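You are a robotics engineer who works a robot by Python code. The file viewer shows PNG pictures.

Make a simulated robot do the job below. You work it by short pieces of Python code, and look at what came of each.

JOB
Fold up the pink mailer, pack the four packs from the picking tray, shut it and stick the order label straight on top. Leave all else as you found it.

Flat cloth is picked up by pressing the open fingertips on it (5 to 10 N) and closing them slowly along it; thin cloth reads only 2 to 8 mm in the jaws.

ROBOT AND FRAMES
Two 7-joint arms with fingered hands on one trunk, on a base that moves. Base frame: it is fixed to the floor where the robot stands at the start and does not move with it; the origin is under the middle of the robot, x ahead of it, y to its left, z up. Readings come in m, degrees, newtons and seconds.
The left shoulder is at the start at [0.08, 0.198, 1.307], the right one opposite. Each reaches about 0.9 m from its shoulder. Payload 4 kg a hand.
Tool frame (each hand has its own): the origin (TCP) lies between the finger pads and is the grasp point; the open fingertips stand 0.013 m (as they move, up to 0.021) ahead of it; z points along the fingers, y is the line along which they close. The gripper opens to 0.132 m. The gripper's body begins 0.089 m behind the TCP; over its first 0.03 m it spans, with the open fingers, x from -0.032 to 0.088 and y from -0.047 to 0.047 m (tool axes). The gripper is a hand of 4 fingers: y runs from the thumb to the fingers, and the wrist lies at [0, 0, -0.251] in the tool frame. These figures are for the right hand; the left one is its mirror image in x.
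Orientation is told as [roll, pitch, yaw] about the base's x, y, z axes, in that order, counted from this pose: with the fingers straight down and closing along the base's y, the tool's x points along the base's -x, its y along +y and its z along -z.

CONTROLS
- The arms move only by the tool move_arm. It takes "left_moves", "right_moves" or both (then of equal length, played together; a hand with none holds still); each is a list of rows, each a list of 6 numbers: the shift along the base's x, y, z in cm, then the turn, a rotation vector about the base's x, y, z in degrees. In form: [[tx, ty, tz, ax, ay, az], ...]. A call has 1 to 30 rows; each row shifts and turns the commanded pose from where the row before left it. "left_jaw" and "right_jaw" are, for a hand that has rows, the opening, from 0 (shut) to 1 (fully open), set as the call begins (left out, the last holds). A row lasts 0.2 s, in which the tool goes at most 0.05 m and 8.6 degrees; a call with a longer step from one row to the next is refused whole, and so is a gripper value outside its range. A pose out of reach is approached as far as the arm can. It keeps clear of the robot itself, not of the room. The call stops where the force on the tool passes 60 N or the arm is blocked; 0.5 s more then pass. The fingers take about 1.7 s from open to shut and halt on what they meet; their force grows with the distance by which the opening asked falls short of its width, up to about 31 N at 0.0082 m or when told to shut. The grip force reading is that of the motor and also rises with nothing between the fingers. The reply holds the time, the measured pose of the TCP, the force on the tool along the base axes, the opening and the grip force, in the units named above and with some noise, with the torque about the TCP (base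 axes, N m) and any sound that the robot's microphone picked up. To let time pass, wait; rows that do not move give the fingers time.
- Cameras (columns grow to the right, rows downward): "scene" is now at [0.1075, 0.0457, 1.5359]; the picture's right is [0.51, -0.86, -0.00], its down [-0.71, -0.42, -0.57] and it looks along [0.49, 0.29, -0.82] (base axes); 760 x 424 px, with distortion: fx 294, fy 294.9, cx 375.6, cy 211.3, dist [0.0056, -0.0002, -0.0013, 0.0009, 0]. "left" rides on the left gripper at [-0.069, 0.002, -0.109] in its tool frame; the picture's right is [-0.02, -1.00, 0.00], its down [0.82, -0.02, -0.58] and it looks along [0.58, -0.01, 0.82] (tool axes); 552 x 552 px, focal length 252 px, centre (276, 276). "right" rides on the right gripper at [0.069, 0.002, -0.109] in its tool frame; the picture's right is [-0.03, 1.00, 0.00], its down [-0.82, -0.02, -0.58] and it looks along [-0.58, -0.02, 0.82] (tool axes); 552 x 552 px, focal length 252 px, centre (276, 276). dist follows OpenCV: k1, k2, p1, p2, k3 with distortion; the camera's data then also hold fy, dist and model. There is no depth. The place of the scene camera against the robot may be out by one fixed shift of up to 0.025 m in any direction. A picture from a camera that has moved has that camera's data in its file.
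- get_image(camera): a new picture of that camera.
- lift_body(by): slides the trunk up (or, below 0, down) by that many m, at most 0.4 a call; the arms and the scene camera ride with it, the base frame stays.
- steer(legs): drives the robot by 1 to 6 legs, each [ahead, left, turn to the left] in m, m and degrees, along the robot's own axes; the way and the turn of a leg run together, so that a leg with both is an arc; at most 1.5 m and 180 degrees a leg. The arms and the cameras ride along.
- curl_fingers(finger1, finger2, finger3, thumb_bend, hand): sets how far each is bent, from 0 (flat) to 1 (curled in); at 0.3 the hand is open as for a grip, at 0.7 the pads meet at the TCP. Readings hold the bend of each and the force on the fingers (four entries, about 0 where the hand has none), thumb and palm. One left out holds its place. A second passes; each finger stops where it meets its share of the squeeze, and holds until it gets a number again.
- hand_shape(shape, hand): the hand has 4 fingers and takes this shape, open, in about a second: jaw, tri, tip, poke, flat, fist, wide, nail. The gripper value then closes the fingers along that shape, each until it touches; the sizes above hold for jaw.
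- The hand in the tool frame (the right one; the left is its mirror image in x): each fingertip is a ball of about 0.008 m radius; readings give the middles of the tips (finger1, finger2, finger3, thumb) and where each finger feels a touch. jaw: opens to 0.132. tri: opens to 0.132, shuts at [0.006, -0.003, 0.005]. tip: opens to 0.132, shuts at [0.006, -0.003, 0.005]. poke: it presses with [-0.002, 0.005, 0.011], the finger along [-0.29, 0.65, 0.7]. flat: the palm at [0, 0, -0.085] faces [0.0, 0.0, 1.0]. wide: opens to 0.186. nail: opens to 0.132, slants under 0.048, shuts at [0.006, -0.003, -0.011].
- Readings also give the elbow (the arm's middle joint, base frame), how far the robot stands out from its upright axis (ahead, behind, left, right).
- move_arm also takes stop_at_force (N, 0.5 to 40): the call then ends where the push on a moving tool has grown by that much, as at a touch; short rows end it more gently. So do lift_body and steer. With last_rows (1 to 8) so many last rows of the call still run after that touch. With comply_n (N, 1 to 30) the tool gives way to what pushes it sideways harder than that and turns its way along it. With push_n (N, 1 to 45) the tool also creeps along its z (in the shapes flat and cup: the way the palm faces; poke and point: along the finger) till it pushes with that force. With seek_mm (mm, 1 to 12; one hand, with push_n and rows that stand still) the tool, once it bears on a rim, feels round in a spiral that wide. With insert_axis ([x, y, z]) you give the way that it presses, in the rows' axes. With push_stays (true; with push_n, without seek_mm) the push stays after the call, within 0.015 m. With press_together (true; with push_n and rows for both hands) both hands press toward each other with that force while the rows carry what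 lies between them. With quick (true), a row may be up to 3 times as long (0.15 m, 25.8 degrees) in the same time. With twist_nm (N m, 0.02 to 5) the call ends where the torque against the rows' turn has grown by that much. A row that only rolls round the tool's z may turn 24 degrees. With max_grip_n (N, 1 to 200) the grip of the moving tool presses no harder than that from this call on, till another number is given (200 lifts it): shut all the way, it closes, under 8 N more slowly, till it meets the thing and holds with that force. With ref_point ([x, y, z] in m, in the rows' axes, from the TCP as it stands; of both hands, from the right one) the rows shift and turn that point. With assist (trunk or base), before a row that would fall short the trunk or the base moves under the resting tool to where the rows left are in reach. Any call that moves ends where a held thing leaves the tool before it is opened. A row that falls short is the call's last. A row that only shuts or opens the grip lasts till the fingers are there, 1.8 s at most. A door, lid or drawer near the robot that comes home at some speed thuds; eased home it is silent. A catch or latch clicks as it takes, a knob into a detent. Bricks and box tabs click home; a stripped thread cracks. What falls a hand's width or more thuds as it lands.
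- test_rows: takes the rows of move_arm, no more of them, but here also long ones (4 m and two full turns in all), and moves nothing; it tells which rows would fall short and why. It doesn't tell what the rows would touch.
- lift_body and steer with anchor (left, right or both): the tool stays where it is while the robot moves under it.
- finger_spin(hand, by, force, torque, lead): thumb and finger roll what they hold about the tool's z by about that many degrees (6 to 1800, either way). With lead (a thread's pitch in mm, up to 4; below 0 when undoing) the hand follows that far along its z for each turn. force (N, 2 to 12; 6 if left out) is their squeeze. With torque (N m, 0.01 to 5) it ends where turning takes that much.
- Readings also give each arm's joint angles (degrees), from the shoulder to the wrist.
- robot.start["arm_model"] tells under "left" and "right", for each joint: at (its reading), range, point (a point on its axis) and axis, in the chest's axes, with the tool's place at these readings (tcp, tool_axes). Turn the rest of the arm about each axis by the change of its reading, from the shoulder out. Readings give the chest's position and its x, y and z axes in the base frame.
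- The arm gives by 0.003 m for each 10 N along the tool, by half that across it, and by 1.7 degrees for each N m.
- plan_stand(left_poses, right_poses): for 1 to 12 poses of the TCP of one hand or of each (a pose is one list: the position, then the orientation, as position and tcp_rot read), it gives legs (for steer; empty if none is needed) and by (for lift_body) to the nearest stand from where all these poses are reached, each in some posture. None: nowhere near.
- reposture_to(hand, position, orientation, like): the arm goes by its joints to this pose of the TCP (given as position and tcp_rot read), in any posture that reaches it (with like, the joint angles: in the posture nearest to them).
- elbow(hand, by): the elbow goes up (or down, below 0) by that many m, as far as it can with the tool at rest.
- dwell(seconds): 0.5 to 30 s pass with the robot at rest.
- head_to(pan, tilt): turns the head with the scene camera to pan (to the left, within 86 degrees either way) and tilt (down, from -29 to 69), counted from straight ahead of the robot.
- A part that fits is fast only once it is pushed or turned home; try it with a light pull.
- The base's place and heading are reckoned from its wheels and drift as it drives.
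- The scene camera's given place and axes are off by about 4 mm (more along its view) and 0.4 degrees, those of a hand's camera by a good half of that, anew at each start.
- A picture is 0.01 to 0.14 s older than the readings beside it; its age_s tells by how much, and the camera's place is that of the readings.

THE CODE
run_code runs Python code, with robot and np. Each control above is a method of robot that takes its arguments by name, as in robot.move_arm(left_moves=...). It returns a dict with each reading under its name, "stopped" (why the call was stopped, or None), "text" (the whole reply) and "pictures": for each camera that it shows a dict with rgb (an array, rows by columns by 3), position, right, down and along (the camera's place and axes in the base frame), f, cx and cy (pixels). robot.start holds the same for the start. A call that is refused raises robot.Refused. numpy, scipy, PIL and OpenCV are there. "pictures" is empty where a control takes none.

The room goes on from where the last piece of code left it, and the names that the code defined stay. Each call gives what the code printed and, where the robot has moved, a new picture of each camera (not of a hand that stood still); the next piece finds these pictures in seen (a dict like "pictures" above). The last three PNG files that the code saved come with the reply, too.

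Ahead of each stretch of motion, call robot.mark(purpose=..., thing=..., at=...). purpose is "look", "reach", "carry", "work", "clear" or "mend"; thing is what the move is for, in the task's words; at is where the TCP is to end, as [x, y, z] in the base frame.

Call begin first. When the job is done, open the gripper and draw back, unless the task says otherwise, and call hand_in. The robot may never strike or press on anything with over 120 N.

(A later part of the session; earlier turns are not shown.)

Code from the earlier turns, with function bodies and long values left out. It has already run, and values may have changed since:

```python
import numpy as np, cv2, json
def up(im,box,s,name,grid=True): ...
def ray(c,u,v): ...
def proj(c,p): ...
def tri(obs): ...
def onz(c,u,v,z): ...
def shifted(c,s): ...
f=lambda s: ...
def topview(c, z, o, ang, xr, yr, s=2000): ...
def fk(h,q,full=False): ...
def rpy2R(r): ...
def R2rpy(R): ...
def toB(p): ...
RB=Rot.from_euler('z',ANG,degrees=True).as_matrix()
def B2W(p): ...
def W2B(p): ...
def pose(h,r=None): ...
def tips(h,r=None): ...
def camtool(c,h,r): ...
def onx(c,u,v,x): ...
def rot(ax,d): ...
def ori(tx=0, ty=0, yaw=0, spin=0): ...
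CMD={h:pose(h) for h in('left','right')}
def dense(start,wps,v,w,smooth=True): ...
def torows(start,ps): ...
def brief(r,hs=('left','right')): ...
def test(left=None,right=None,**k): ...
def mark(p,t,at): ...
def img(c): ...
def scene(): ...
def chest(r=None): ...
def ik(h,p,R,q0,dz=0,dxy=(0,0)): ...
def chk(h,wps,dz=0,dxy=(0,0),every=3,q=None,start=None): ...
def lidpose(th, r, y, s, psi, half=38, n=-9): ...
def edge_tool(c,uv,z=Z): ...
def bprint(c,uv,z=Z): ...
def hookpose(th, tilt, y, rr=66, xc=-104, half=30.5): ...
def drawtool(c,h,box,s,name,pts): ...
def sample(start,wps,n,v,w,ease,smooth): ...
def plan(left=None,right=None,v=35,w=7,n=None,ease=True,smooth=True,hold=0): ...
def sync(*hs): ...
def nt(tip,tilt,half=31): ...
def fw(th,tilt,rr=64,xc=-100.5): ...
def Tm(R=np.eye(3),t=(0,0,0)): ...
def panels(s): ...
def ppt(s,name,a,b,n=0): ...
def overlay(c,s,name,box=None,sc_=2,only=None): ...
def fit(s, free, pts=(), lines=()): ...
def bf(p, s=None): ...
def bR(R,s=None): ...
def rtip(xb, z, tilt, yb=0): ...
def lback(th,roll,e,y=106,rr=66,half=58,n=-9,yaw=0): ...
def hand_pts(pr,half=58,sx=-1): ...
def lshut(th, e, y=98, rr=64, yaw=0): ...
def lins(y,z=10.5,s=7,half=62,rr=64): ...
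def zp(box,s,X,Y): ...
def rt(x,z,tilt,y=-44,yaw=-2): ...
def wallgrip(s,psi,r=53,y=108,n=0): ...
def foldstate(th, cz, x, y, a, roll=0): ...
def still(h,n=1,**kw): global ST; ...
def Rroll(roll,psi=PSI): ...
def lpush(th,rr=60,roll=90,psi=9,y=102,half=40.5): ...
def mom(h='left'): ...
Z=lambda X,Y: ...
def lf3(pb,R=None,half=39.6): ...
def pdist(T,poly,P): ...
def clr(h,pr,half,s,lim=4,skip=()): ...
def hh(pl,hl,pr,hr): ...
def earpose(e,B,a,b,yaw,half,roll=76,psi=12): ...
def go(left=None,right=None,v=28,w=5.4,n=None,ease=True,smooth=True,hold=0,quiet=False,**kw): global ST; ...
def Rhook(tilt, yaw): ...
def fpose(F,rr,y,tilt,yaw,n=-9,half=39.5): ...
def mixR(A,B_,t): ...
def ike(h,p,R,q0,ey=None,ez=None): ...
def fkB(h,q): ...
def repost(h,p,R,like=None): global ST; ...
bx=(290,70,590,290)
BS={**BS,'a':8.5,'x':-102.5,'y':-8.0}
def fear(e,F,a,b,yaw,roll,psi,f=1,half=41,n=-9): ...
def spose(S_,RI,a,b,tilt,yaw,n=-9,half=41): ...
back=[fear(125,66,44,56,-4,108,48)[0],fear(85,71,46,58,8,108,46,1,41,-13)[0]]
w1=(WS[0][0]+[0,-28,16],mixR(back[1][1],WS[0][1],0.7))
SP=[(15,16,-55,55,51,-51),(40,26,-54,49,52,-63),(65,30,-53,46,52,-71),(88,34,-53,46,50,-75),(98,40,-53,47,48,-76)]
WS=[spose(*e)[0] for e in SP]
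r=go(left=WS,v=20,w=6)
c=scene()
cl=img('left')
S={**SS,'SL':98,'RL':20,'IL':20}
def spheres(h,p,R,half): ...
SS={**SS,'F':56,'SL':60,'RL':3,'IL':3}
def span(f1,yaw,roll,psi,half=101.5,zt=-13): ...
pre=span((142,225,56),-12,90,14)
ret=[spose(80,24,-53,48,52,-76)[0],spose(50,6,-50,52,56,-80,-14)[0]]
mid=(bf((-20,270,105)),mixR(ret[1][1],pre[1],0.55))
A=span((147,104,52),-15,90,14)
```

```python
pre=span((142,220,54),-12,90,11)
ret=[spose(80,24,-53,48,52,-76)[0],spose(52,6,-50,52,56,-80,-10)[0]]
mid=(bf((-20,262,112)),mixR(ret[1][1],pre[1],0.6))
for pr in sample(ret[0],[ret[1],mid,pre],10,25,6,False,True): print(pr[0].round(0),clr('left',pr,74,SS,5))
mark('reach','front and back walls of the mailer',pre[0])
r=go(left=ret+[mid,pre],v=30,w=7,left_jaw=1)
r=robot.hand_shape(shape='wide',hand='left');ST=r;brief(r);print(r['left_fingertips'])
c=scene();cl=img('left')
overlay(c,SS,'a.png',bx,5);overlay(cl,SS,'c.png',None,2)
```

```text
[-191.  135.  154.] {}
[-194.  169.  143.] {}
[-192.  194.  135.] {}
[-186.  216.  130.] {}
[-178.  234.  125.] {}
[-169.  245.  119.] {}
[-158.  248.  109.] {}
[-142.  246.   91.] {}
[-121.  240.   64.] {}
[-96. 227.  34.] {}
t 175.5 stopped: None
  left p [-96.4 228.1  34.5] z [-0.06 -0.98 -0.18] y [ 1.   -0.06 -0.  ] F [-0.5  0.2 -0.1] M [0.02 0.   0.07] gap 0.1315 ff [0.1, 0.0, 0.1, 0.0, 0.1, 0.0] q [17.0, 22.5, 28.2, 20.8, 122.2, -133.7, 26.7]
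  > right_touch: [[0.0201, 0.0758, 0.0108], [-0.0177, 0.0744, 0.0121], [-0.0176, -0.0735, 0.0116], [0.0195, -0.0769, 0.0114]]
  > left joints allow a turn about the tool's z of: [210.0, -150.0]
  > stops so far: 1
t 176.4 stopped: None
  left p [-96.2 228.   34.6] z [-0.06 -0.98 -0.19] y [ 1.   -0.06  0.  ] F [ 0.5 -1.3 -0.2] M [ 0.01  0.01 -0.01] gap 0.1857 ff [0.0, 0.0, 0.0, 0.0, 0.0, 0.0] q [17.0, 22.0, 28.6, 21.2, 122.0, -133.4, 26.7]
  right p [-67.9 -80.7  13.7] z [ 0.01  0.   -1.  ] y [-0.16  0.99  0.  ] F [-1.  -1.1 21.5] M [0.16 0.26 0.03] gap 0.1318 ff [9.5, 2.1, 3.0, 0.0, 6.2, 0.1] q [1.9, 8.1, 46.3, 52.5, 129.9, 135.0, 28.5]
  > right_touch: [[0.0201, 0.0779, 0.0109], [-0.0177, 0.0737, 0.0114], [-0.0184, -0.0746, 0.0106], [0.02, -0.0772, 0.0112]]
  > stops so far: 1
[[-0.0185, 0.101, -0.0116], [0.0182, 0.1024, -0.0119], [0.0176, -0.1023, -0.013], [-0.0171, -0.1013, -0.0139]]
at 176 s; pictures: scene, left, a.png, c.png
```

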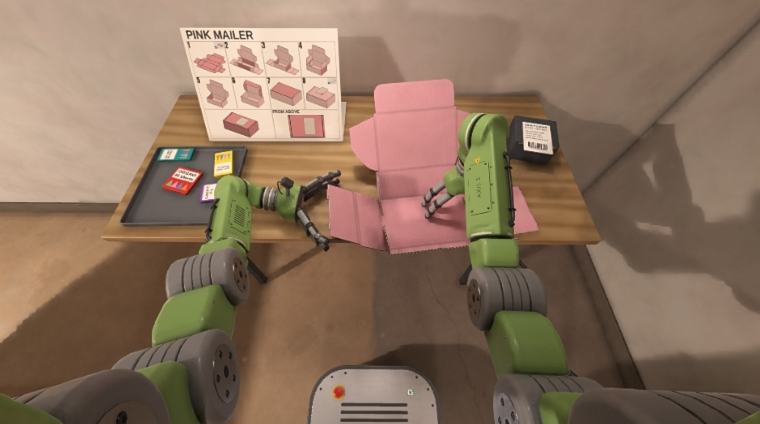

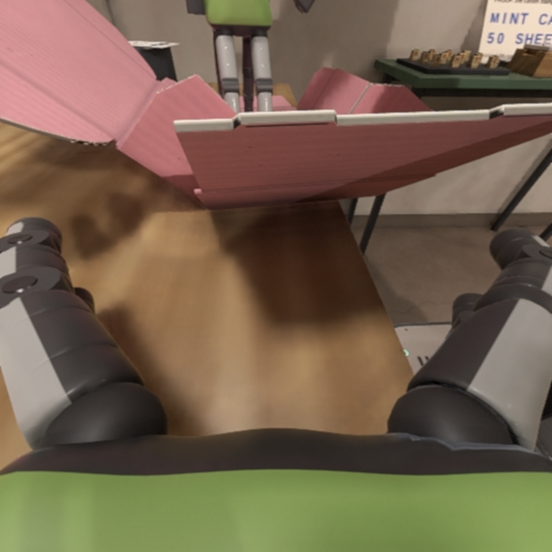

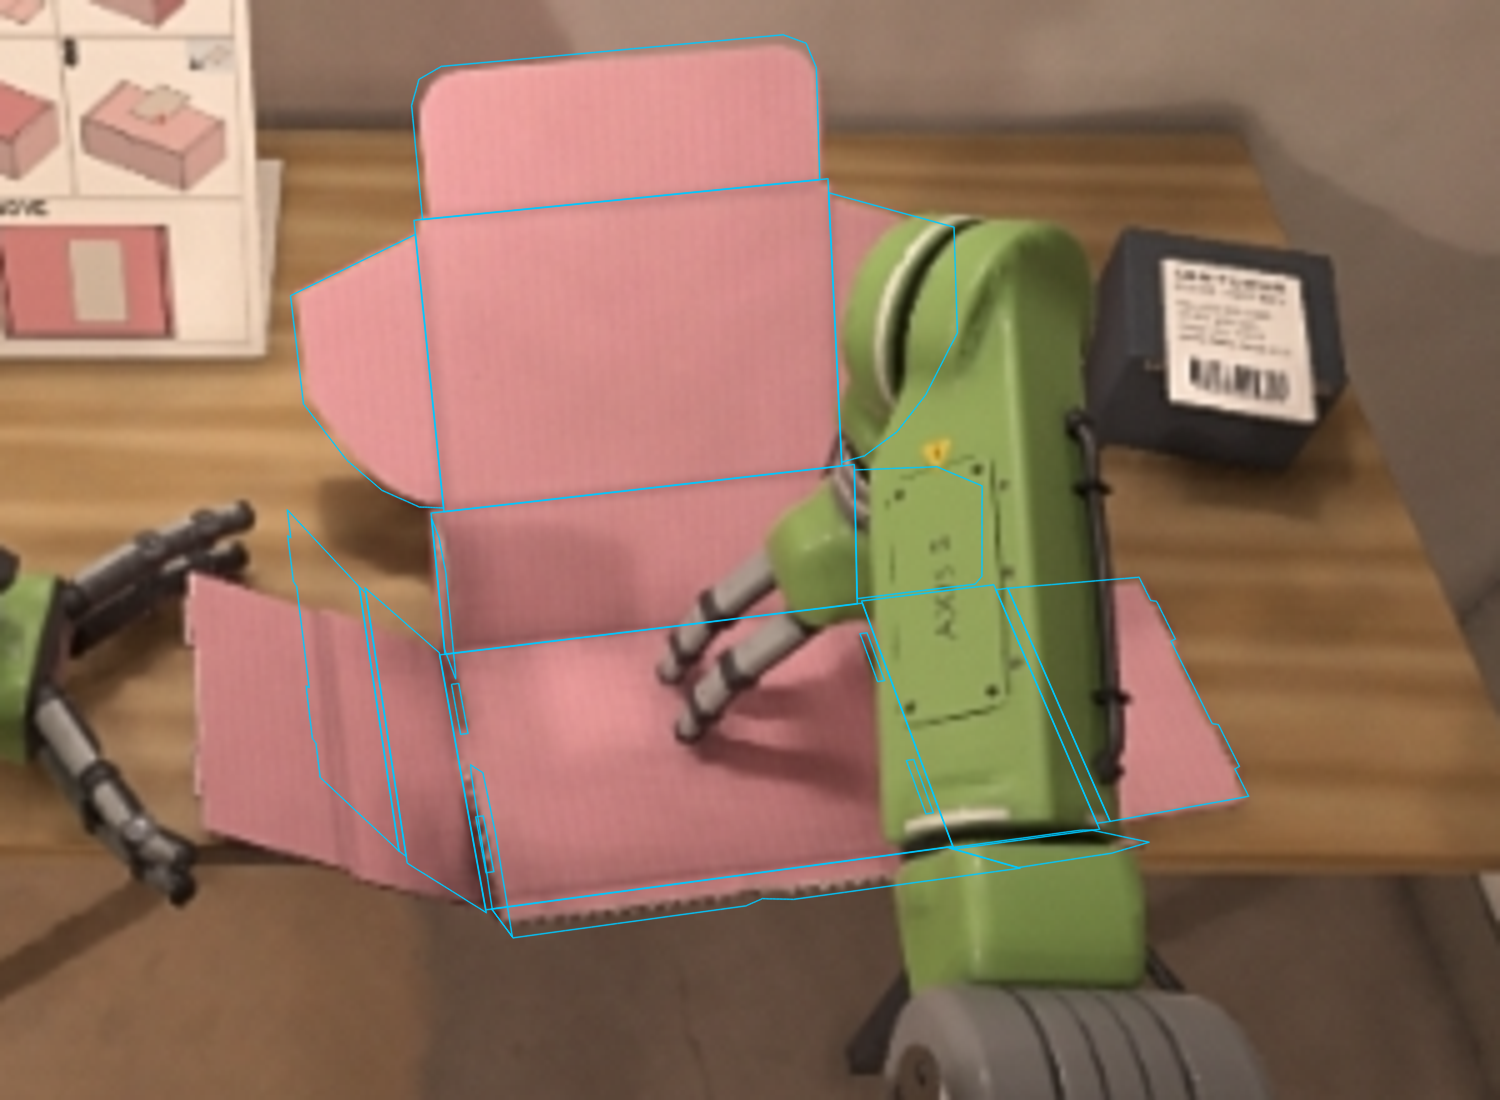

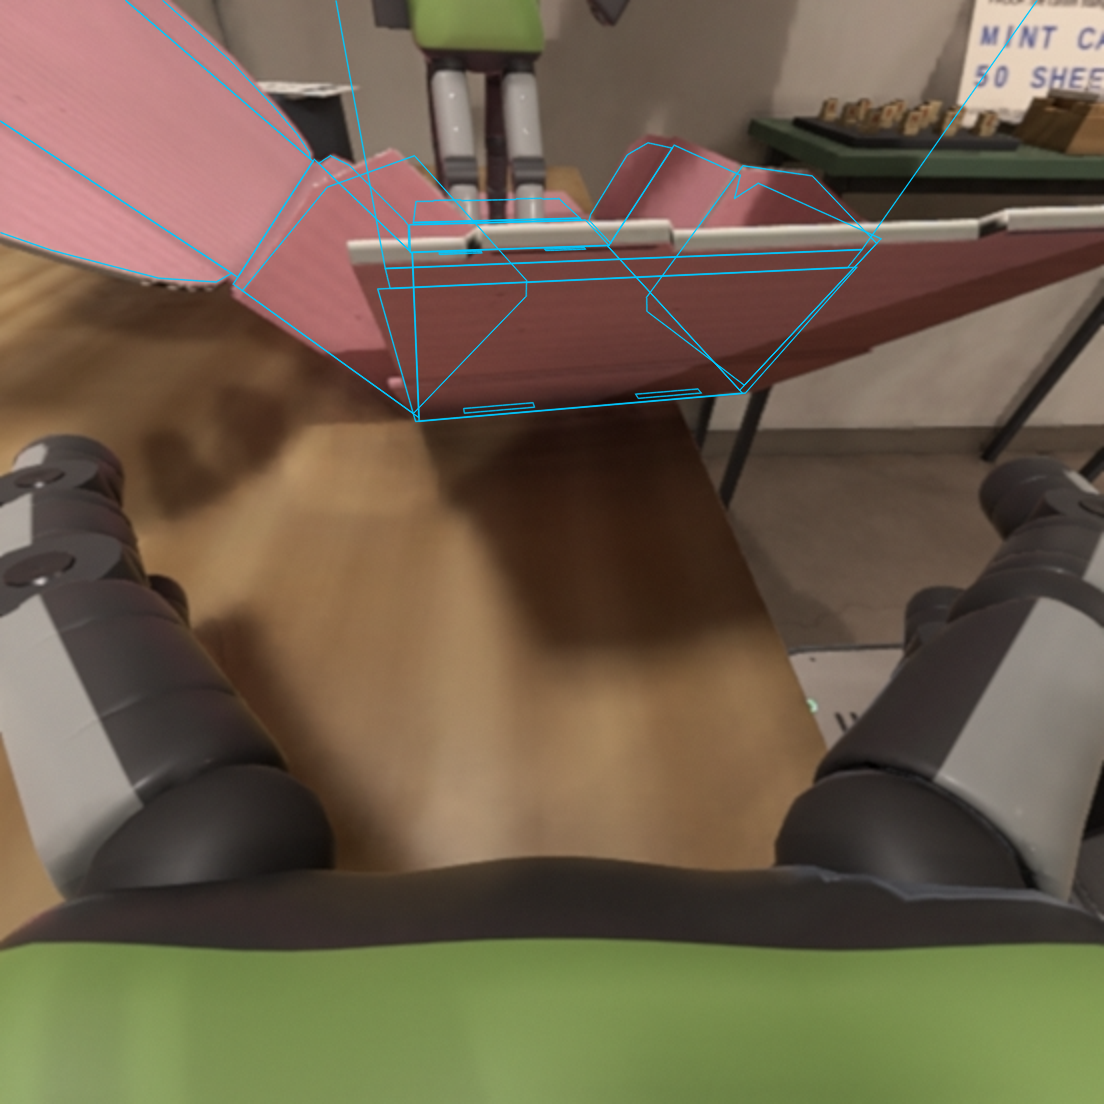

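```python
def joint(h,c,u,v,xt):
    p,R=pose(h);o,d=ray(c,u,v);o=R.T@(W2B(o)-p);d=R.T@RB.T@d
    return (o+d*(xt-o[0])/d[0]).round(1)
cr=img('right')
print('R132 DIP',joint('right',cr,901/2,462/2,18+9),'PIP',joint('right',cr,951/2,551/2,18+10.5),'tip',joint('right',cr,848/2,449/2,18))
print('L186 DIP',joint('left',cl,38/2,478/2,-18-9),'PIP',joint('left',cl,38/2,568/2,-18-10.5),'tip',joint('left',cl,85/2,475/2,-18))
print('L66 DIP',joint('left',cl,291/2,442/2,-18-9),'PIP',joint('left',cl,170/2,532/2,-18-10.5),'tip',joint('left',cl,385/2,443/2,-18))
print('L34 DIP',joint('left',cl,358/2,438/2,-18-9),'PIP',joint('left',cl,233/2,521/2,-18-10.5),'tip',joint('left',cl,450/2,443/2,-18))
up(cr['rgb'],(380,180,552,460),4,'a.png',False);up(cl['rgb'],(0,180,200,460),4,'b.png',False)
up(c['rgb'],(270,150,370,270),10,'c.png',False)
```

```text
R132 DIP [ 27.   65.9 -23.3] PIP [ 28.5  55.  -53.9] tip [18.  71.2  2.8]
L186 DIP [-27.   87.1 -30.5] PIP [-28.5  64.6 -56.8] tip [-18.   97.5 -12. ]
L66 DIP [-27.   51.9 -13.2] PIP [-28.5  53.6 -48.1] tip [-18.   40.5   8. ]
L34 DIP [-27.   39.5 -10.5] PIP [-28.5  46.5 -44.9] tip [-18.   25.    8.9]
at 176 s; pictures: a.png, b.png, c.png
```

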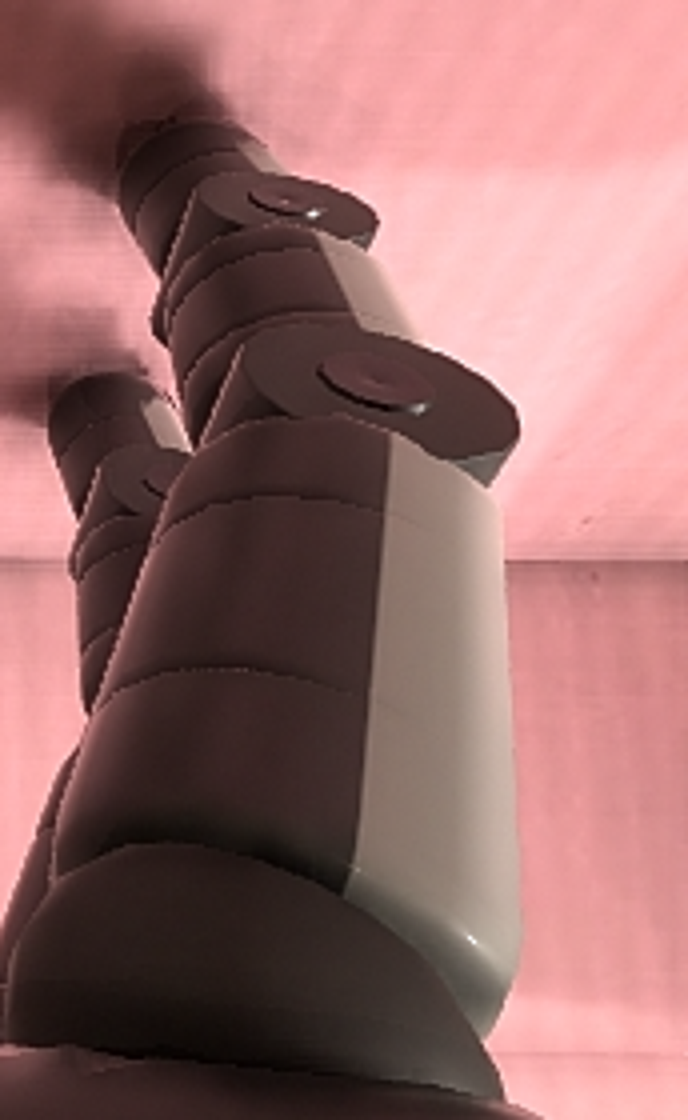

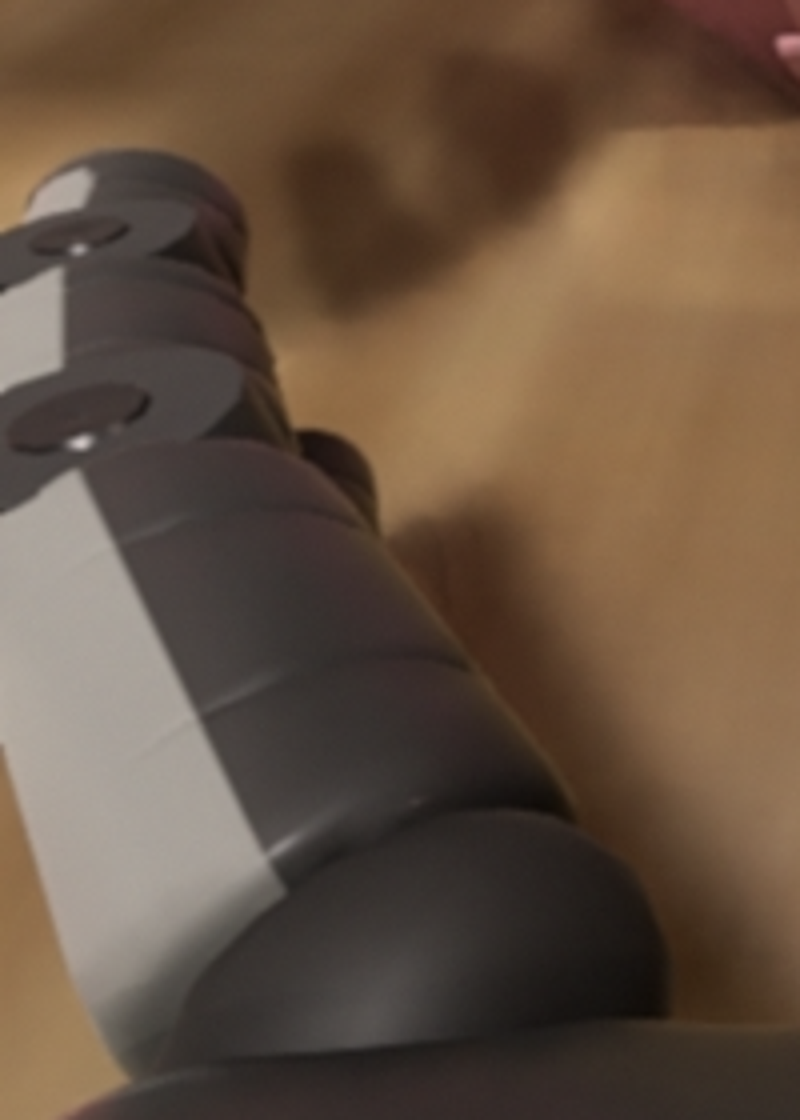

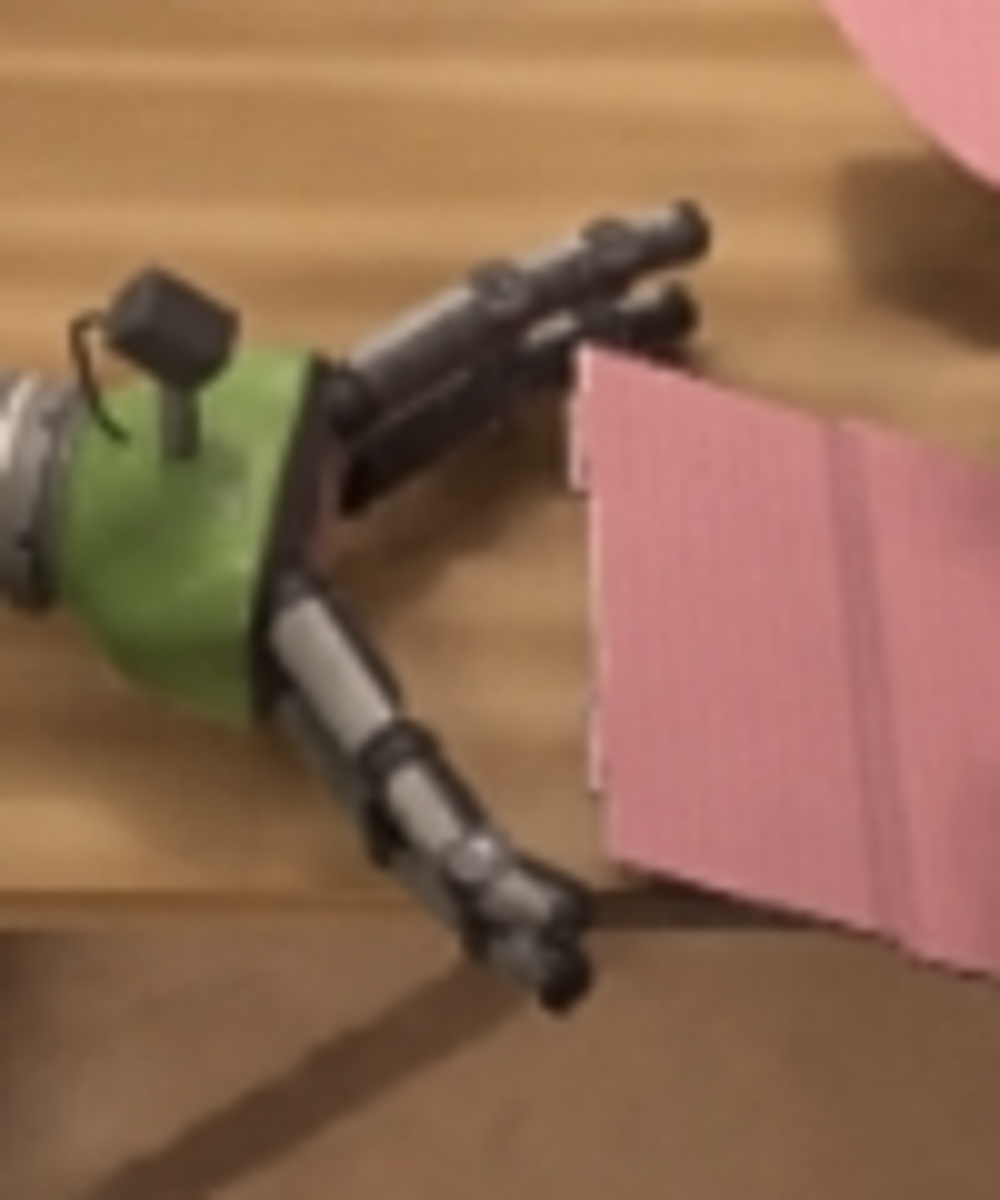

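```python
print(ST['left_bend'],ST['right_bend'])
HS=[8,25,41,74,88,101.5]
def fch(half):
    I=lambda v:np.interp(half,HS,v)
    return [(30,-90,10),(I([39,46.5,53.5,57,61,67]),I([-44,-47,-51,-53,-55,-57]),10),(I([25,39.5,52,68,78,89]),I([-12,-13,-16,-21,-25,-31]),8.5),(half,I([5,5,5,5,-2,-12.5]),8)]
def spheres(h,p,R,half):
    sx=-1 if h=='left' else 1;out=[]
    H=half if isinstance(half,(list,tuple)) else [half]*4
    for (nm,x,sy),hf in zip((('f1',sx*18,1),('f2',-sx*18,1),('f3',-sx*18,-1),('th',sx*18,-1)),H):
        ch=[(np.array([x,sy*y,z]),r_) for y,z,r_ in fch(hf)]
        for k,((a,ra),(b,rb)) in enumerate(zip(ch[:-1],ch[1:])):
            for t in np.arange(0,1,1/6): out.append((nm+'pmd'[k],a+(b-a)*t,ra+(rb-ra)*t))
        out.append((nm+'T',ch[-1][0],8))
    for z in(-101,-125,-150):
        for x in(-22,0,22):
            for y in(-34,0,34): out.append(('body',np.array([x,y,z]),13))
    for z in(-180,-215): out.append(('neck',np.array([0,0,z]),38))
    out.append(('wrist',np.array([0,0,-251]),55))
    out.append(('cam',np.array([sx*72,0,-117]),18))
    return [(n,p+R@v,r_) for n,v,r_ in out]
def tipsb(h,pr,half):
    return {n:(rot('z',-BS['a'])@(p-[BS['x'],BS['y'],0])).round(0) for n,p,r_ in spheres(h,*pr,half) if n.endswith('T')}
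HW=[101.5,36,36,101.5]
SS={**SS,'F':59,'SL':38,'RL':0,'IL':0}
A=span((141,110,52),-10,90,35);B1=span((93,112,53),-10,93,35);C=span((93,113,53),-1,95,35)
for nm,pr,s in(('A',A,{**SS,'SL':12}),('B',B1,{**SS,'SL':12,'B':88}),('C',C,{**SS,'SL':8,'B':88})):
    print(nm,pr[0].round(0),tipsb('left',pr,HW),clr('left',pr,HW,s,3),hh(pr,HW,pose('right'),74))
for hf in(88,90,92,94):
    R=Rroll(90,35);D=(bf(np.array([0,129,10])-R@np.array([18.2,0,5])),bR(R));H=[hf,36,36,hf]
    print(hf,D[0].round(0),tipsb('left',D,H),clr('left',D,H,{**SS,'SL':0,'B':89,'F':89},4))
```

```text
[0.03, 0.02, 0.03, 0.0] [0.3, 0.3, 0.3, 0.3]
A [-81. 124.  30.] {'f1T': array([141., 110.,  52.]), 'f2T': array([ 78., 127.,  12.]), 'f3T': array([  7., 140.,  12.]), 'thT': array([-59., 145.,  52.])} {'f1d|B+': 1, 'f1d|B-': -4, 'f1d|Lid-': 0, 'f1d|BL-': -2, 'f1d|BL+': 1, 'f2d|BL-': 3, 'f2T|BL-': 1, 'f1m|DL+': -2, 'f1d|DL+': -6, 'f1d|DL-': -9, 'f2d|SL+': 2, 'f2T|SL+': 0, 'f3d|SL+': -1, 'f3T|SL+': -2} ('f2T', 'f2T', 119)
B [-127.  119.   25.] {'f1T': array([ 93., 112.,  53.]), 'f2T': array([ 32., 129.,  10.]), 'f3T': array([-39., 141.,   6.]), 'thT': array([-107.,  147.,   42.])} {'f1d|B-': 0, 'f1d|BL-': 0, 'f2T|BL-': 1, 'f2d|SL+': -1, 'f2T|SL+': -2, 'f3m|SL+': 0, 'f3d|SL+': -8, 'f3T|SL+': -9, 'f2T|table': 2, 'f3d|table': 0, 'f3T|table': -2} ('f2T', 'f2T', 116)
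C [-126.  104.   22.] {'f1T': array([ 93., 113.,  53.]), 'f2T': array([ 31., 120.,   7.]), 'f3T': array([-40., 121.,   1.]), 'thT': array([-109.,  116.,   35.])} {'f2d|bottom+': 0, 'f2T|bottom+': -3, 'f3d|bottom+': -5, 'f3T|bottom+': -8, 'thd|F+': -1, 'thd|F-': -3, 'thT|F-': 1, 'f1d|B-': -2, 'thd|FL-': -3, 'thT|FL+': 1, 'f1d|BL-': -2, 'f2d|BL-': -5, 'f2T|BL-': -8, 'f2d|SL+': -1, 'f2T|SL+': -3, 'f3m|SL+': 1, 'f3d|SL+': -8, 'f3T|SL+': -9, 'f2d|table': 1, 'f2T|table': -1, 'f3d|table': -5, 'f3T|table': -7} ('f2T', 'f2T', 107)
88 [-121.  113.   28.] {'f1T': array([ 88., 114.,  44.]), 'f2T': array([ 36., 129.,  10.]), 'f3T': array([-36., 129.,  10.]), 'thT': array([-88., 114.,  44.])} {'f2T|bottom+': 3, 'f3T|bottom+': 3, 'thd|F-': -2, 'thT|F-': 1, 'f1d|B-': -2, 'f1T|B-': 1, 'f3d|FL-': 4, 'f3T|FL-': 1, 'thd|FL-': -2, 'thd|FL+': -1, 'thT|FL+': 2, 'f1d|BL-': -2, 'f1d|BL+': -1, 'f1T|BL+': 2, 'f2d|BL-': 4, 'f2T|BL-': 1, 'f2d|SL+': 2, 'f2T|SL+': 0, 'f3d|SL+': 2, 'f3T|SL+': 0, 'f2d|table': 4, 'f2T|table': 2, 'f3d|table': 4, 'f3T|table': 2}
90 [-121.  113.   28.] {'f1T': array([ 90., 115.,  45.]), 'f2T': array([ 36., 129.,  10.]), 'f3T': array([-36., 129.,  10.]), 'thT': array([-90., 115.,  45.])} {'f2T|bottom+': 3, 'f3T|bottom+': 3, 'thd|F-': 0, 'thT|F-': 3, 'f1d|B-': 0, 'f1T|B-': 3, 'f3d|FL-': 4, 'f3T|FL-': 1, 'thd|FL-': 0, 'thT|FL+': 3, 'f1d|BL-': 0, 'f1T|BL+': 3, 'f2d|BL-': 4, 'f2T|BL-': 1, 'f2d|SL+': 2, 'f2T|SL+': 0, 'f3d|SL+': 2, 'f3T|SL+': 0, 'f2d|table': 4, 'f2T|table': 2, 'f3d|table': 4, 'f3T|table': 2}
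92 [-121.  113.   28.] {'f1T': array([ 92., 117.,  45.]), 'f2T': array([ 36., 129.,  10.]), 'f3T': array([-36., 129.,  10.]), 'thT': array([-92., 117.,  45.])} {'f2T|bottom+': 3, 'f3T|bottom+': 3, 'thd|F-': 2, 'f1d|B-': 2, 'f3d|FL-': 4, 'f3T|FL-': 1, 'thd|FL-': 2, 'f1d|BL-': 2, 'f2d|BL-': 4, 'f2T|BL-': 1, 'f2d|SL+': 2, 'f2T|SL+': 0, 'f3d|SL+': 2, 'f3T|SL+': 0, 'f2d|table': 4, 'f2T|table': 2, 'f3d|table': 4, 'f3T|table': 2}
94 [-121.  113.   28.] {'f1T': array([ 94., 118.,  46.]), 'f2T': array([ 36., 129.,  10.]), 'f3T': array([-36., 129.,  10.]), 'thT': array([-94., 118.,  46.])} {'f2T|bottom+': 3, 'f3T|bottom+': 3, 'f3d|FL-': 4, 'f3T|FL-': 1, 'f2d|BL-': 4, 'f2T|BL-': 1, 'f2d|SL+': 2, 'f2T|SL+': 0, 'f3d|SL+': 2, 'f3T|SL+': 0, 'f2d|table': 4, 'f2T|table': 2, 'f3d|table': 4, 'f3T|table': 2}
at 176 s; pictures: none, as the robot has not moved
```

```python
HW=101.5
A=span((134,109,44),-10,90,35);B1=span((94,112,46),-9,92,35);C=span((94,113,47),-1,95,35)
up1=span((138,240,95),-11,90,20);up2=span((136,205,145),-10,90,33);up3=span((134,170,95),-10,90,35);A0=span((134,150,47),-10,90,35)
for pr in sample(CMD['left'],[up1,up2,up3],10,25,6,False,True): print(pr[0].round(0),clr('left',pr,HW,SS,4))
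for nm,pr,s in(('A0',A0,{**SS,'SL':3}),('A',A,{**SS,'SL':6}),('B',B1,{**SS,'SL':6,'B':88}),('C',C,{**SS,'SL':6,'B':88})):
    print(nm,pr[0].round(0),tipsb('left',pr,HW),clr('left',pr,HW,s,3))
t=test(left=[up1,up2,up3,A0,A,B1,C],v=30,w=7)
```

```text
[-100.  240.   48.] {}
[-103.  247.   63.] {}
[-103.  248.   77.] {}
[-102.  242.   95.] {}
[-101.  231.  112.] {}
[-100.  220.  122.] {}
[-99. 210. 121.] {}
[-98. 201. 112.] {'f3d|IL+': -3, 'f3T|IL+': -4}
[-97. 192.  96.] {'f3m|IL-': -9, 'f3d|IL-': -9, 'f3T|IL-': -8}
[-97. 182.  73.] {'f3p|IL-': 2, 'f3m|IL-': 1}
A0 [-94. 163.  25.] {'f1T': array([134., 150.,  47.]), 'f2T': array([138., 170.,  17.]), 'f3T': array([-62., 205.,  17.]), 'thT': array([-66., 185.,  47.])} {'f3T|RL+': 3, 'f3T|IL+': 3}
A [-88. 122.  22.] {'f1T': array([134., 109.,  44.]), 'f2T': array([138., 129.,  14.]), 'f3T': array([-62., 164.,  14.]), 'thT': array([-66., 144.,  44.])} {'f1d|B+': -1, 'f1d|B-': -5, 'f1d|Lid-': 2, 'f1m|BL-': 2, 'f1d|BL-': -5, 'f1d|BL+': -4, 'f1d|DL+': 2, 'f1d|DL-': 1, 'f3d|SL+': 1, 'f3T|SL+': -1}
B [-127.  117.   20.] {'f1T': array([ 94., 112.,  46.]), 'f2T': array([ 98., 132.,  16.]), 'f3T': array([-102.,  164.,    9.]), 'thT': array([-106.,  143.,   38.])} {'f1d|B-': 1, 'f1d|BL-': 1}
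C [-125.  105.   16.] {'f1T': array([ 94., 113.,  47.]), 'f2T': array([ 97., 133.,  17.]), 'f3T': array([-105.,  137.,   -1.]), 'thT': array([-108.,  116.,   29.])} {'thd|F+': 2, 'thd|F-': -2, 'f1d|B-': -1, 'thd|FL-': -2, 'f1d|BL-': -1}
14 rows: every row is in reach
left fingertips at the last pose, as now bent (base frame): [[0.403, 0.487, 0.847], [0.397, 0.507, 0.817], [0.216, 0.416, 0.8], [0.223, 0.398, 0.83]]
at 176 s; pictures: scene
```

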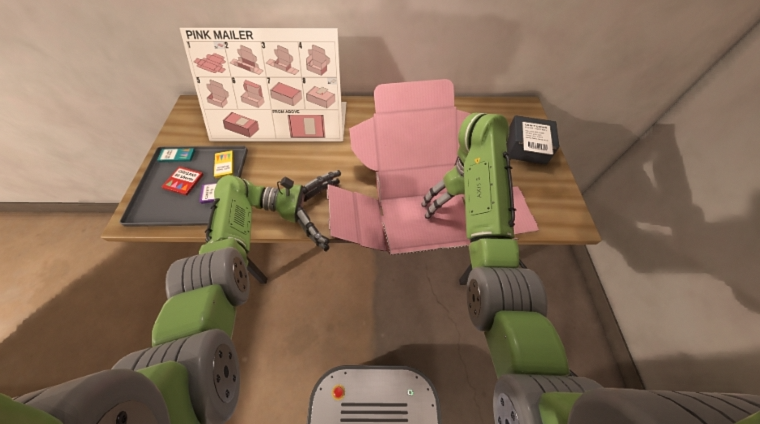

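```python
A0=span((138,150,47),-10,90,35);A=span((137,111,44),-10,90,35)
up2=span((138,200,148),-10,90,33);up3=span((138,168,98),-10,90,35)
mark('reach','back wall of the mailer',A[0])
r=go(left=[up1,up2,up3,A0,A],v=26,w=7);brief(r,('right',))
c=scene();cl=img('left')
S={**SS,'SL':6}
overlay(c,S,'a.png',bx,5);overlay(cl,S,'c.png',None,2)
```

```text
t 179.5 stopped: None
  left p [-85.5 123.6  21.8] z [-0.02 -0.82 -0.57] y [ 1.   -0.02 -0.01] F [-0.1 -0.3  0.5] M [0.04 0.09 0.04] gap 0.1861 ff [0.5, 0.0, 0.3, 0.1, 0.0, 0.0] q [0.2, 6.5, 43.0, 41.6, 91.8, -112.6, 37.0]
  > left_touch: [[-0.0247, 0.0913, -0.0227], -, [0.0248, -0.1039, -0.009], -]
  > right_touch: [[0.0203, 0.0783, 0.0116], [-0.0181, 0.0741, 0.0123], [-0.0176, -0.0735, 0.0118], [0.0195, -0.077, 0.0116]]
  > left joints allow a turn about the tool's z of: [220.0, -150.0]
  > stops so far: 1
t 179.5 stopped: None
  right p [-67.9 -80.7  13.8] z [ 0.01  0.   -1.  ] y [-0.16  0.99  0.  ] F [-1.4 -1.  22. ] M [0.06 0.26 0.05] gap 0.132 ff [8.9, 2.1, 2.6, 0.0, 7.4, 0.0] q [1.8, 8.1, 46.4, 52.4, 129.8, 135.0, 28.5]
  > left_touch: [[-0.0247, 0.0913, -0.0227], -, [0.0248, -0.1039, -0.009], -]
  > right_touch: [[0.0203, 0.0783, 0.0116], [-0.0181, 0.0741, 0.0123], [-0.0176, -0.0735, 0.0118], [0.0195, -0.077, 0.0116]]
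  > left joints allow a turn about the tool's z of: [220.0, -150.0]
  > stops so far: 1
at 179 s; pictures: scene, left, a.png, c.png
```

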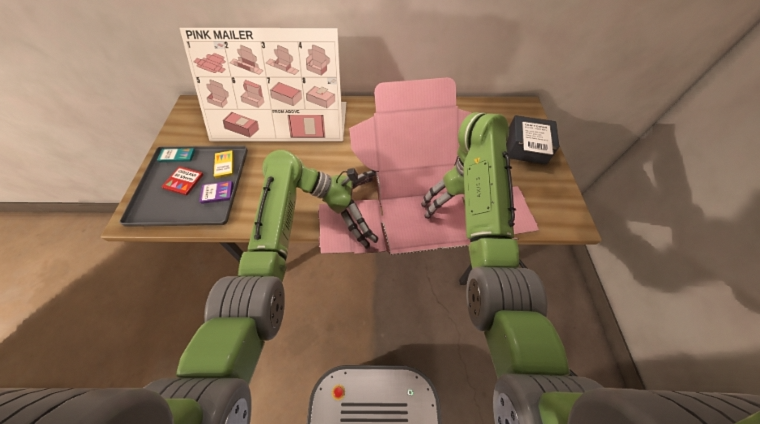

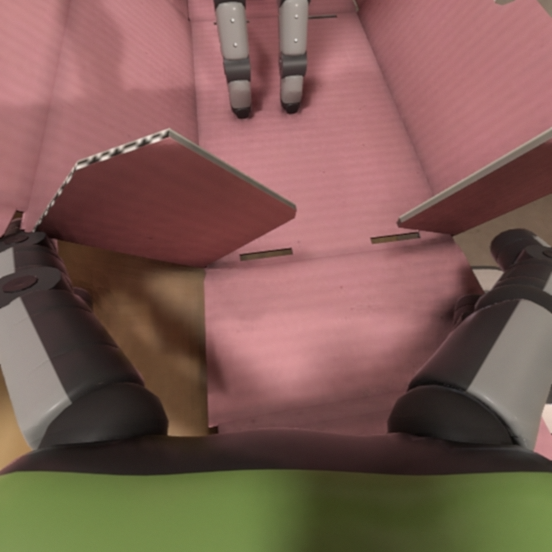

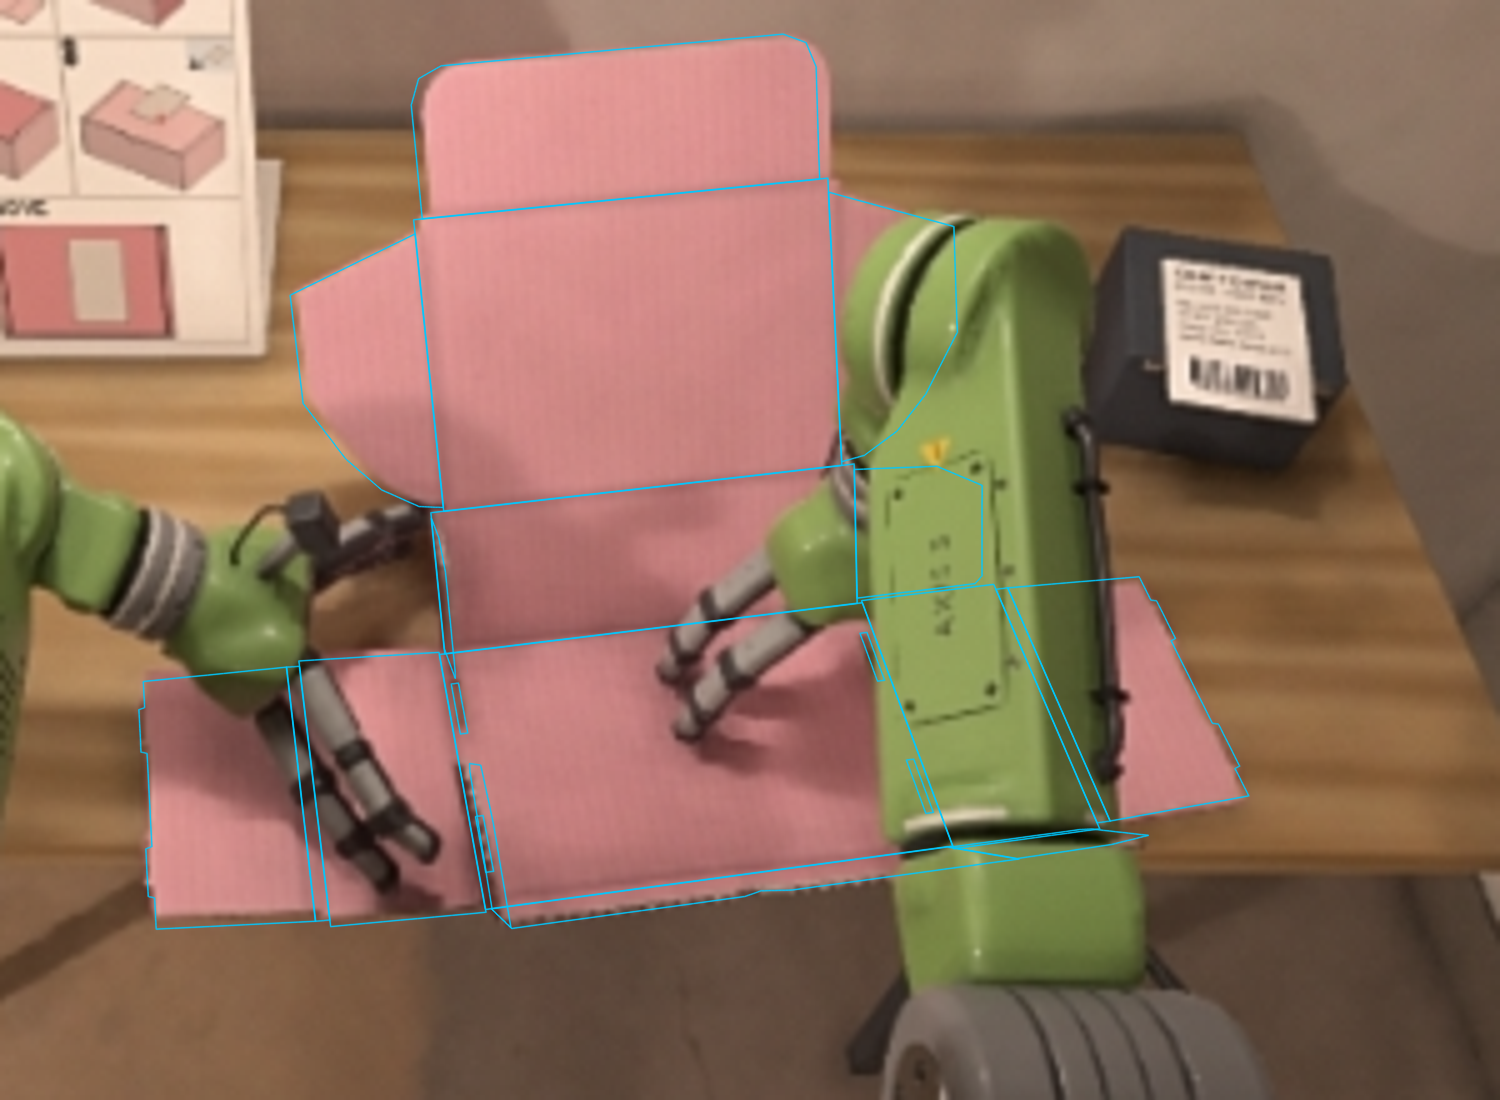

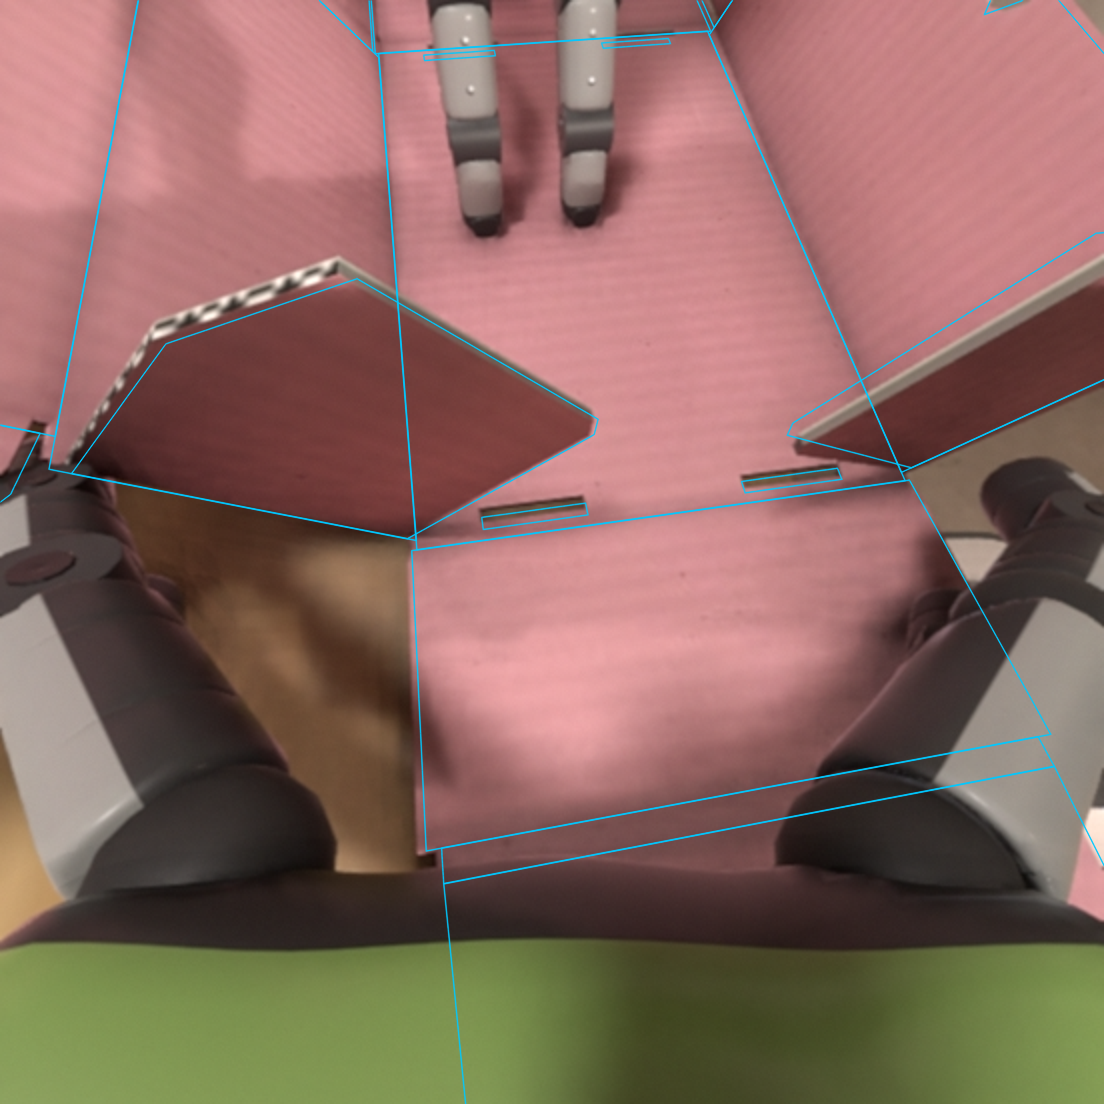

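```python
BS={**BS,'y':-9.3,'a':8.2,'x':-102};SS={**SS,'y':-9.3,'a':8.2,'x':-102}
B1=span((95,112,47),-9,92,35);C=span((95,113,47),-1,95,35)
mark('work','front and back walls of the mailer',C[0])
r=go(left=[B1,C],v=12,w=3);brief(r,('right',))
c=scene();cl=img('left')
S={**SS,'SL':6,'B':87,'F':62}
overlay(c,S,'a.png',bx,5);overlay(cl,S,'c.png',None,2)
```

```text
t 181.7 stopped: None
  left p [-121.8  105.5   17.9] z [ 0.15 -0.81 -0.57] y [0.99 0.13 0.09] F [0.5 2.8 0.4] M [-0.04  0.04  0.16] gap 0.1861 ff [2.9, 0.0, 0.6, 0.0, 0.5, 0.0] q [-3.1, -13.7, 49.5, 59.5, 83.9, -98.3, 36.3]
  > left_touch: [[-0.0226, 0.0909, -0.0209], -, [0.0248, -0.0763, -0.0425], [-0.0227, -0.0934, -0.0204]]
  > right_touch: [[0.0201, 0.0782, 0.0117], [-0.0182, 0.0738, 0.0117], [-0.0179, -0.0741, 0.0113], [0.0202, -0.0769, 0.0112]]
  > left joints allow a turn about the tool's z of: [210.0, -150.0]
  > stops so far: 1
t 181.7 stopped: None
  right p [-67.9 -80.7  13.7] z [ 0.01  0.   -1.  ] y [-0.16  0.99  0.  ] F [-1.2 -1.2 20.9] M [0.19 0.27 0.01] gap 0.1313 ff [10.7, 1.4, 2.7, 0.0, 6.0, 0.0] q [1.8, 8.2, 46.3, 52.4, 129.9, 134.9, 28.5]
  > left_touch: [[-0.0226, 0.0909, -0.0209], -, [0.0248, -0.0763, -0.0425], [-0.0227, -0.0934, -0.0204]]
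  > right_touch: [[0.0201, 0.0782, 0.0117], [-0.0182, 0.0738, 0.0117], [-0.0179, -0.0741, 0.0113], [0.0202, -0.0769, 0.0112]]
  > left joints allow a turn about the tool's z of: [210.0, -150.0]
  > stops so far: 1
at 182 s; pictures: scene, left, a.png, c.png
```

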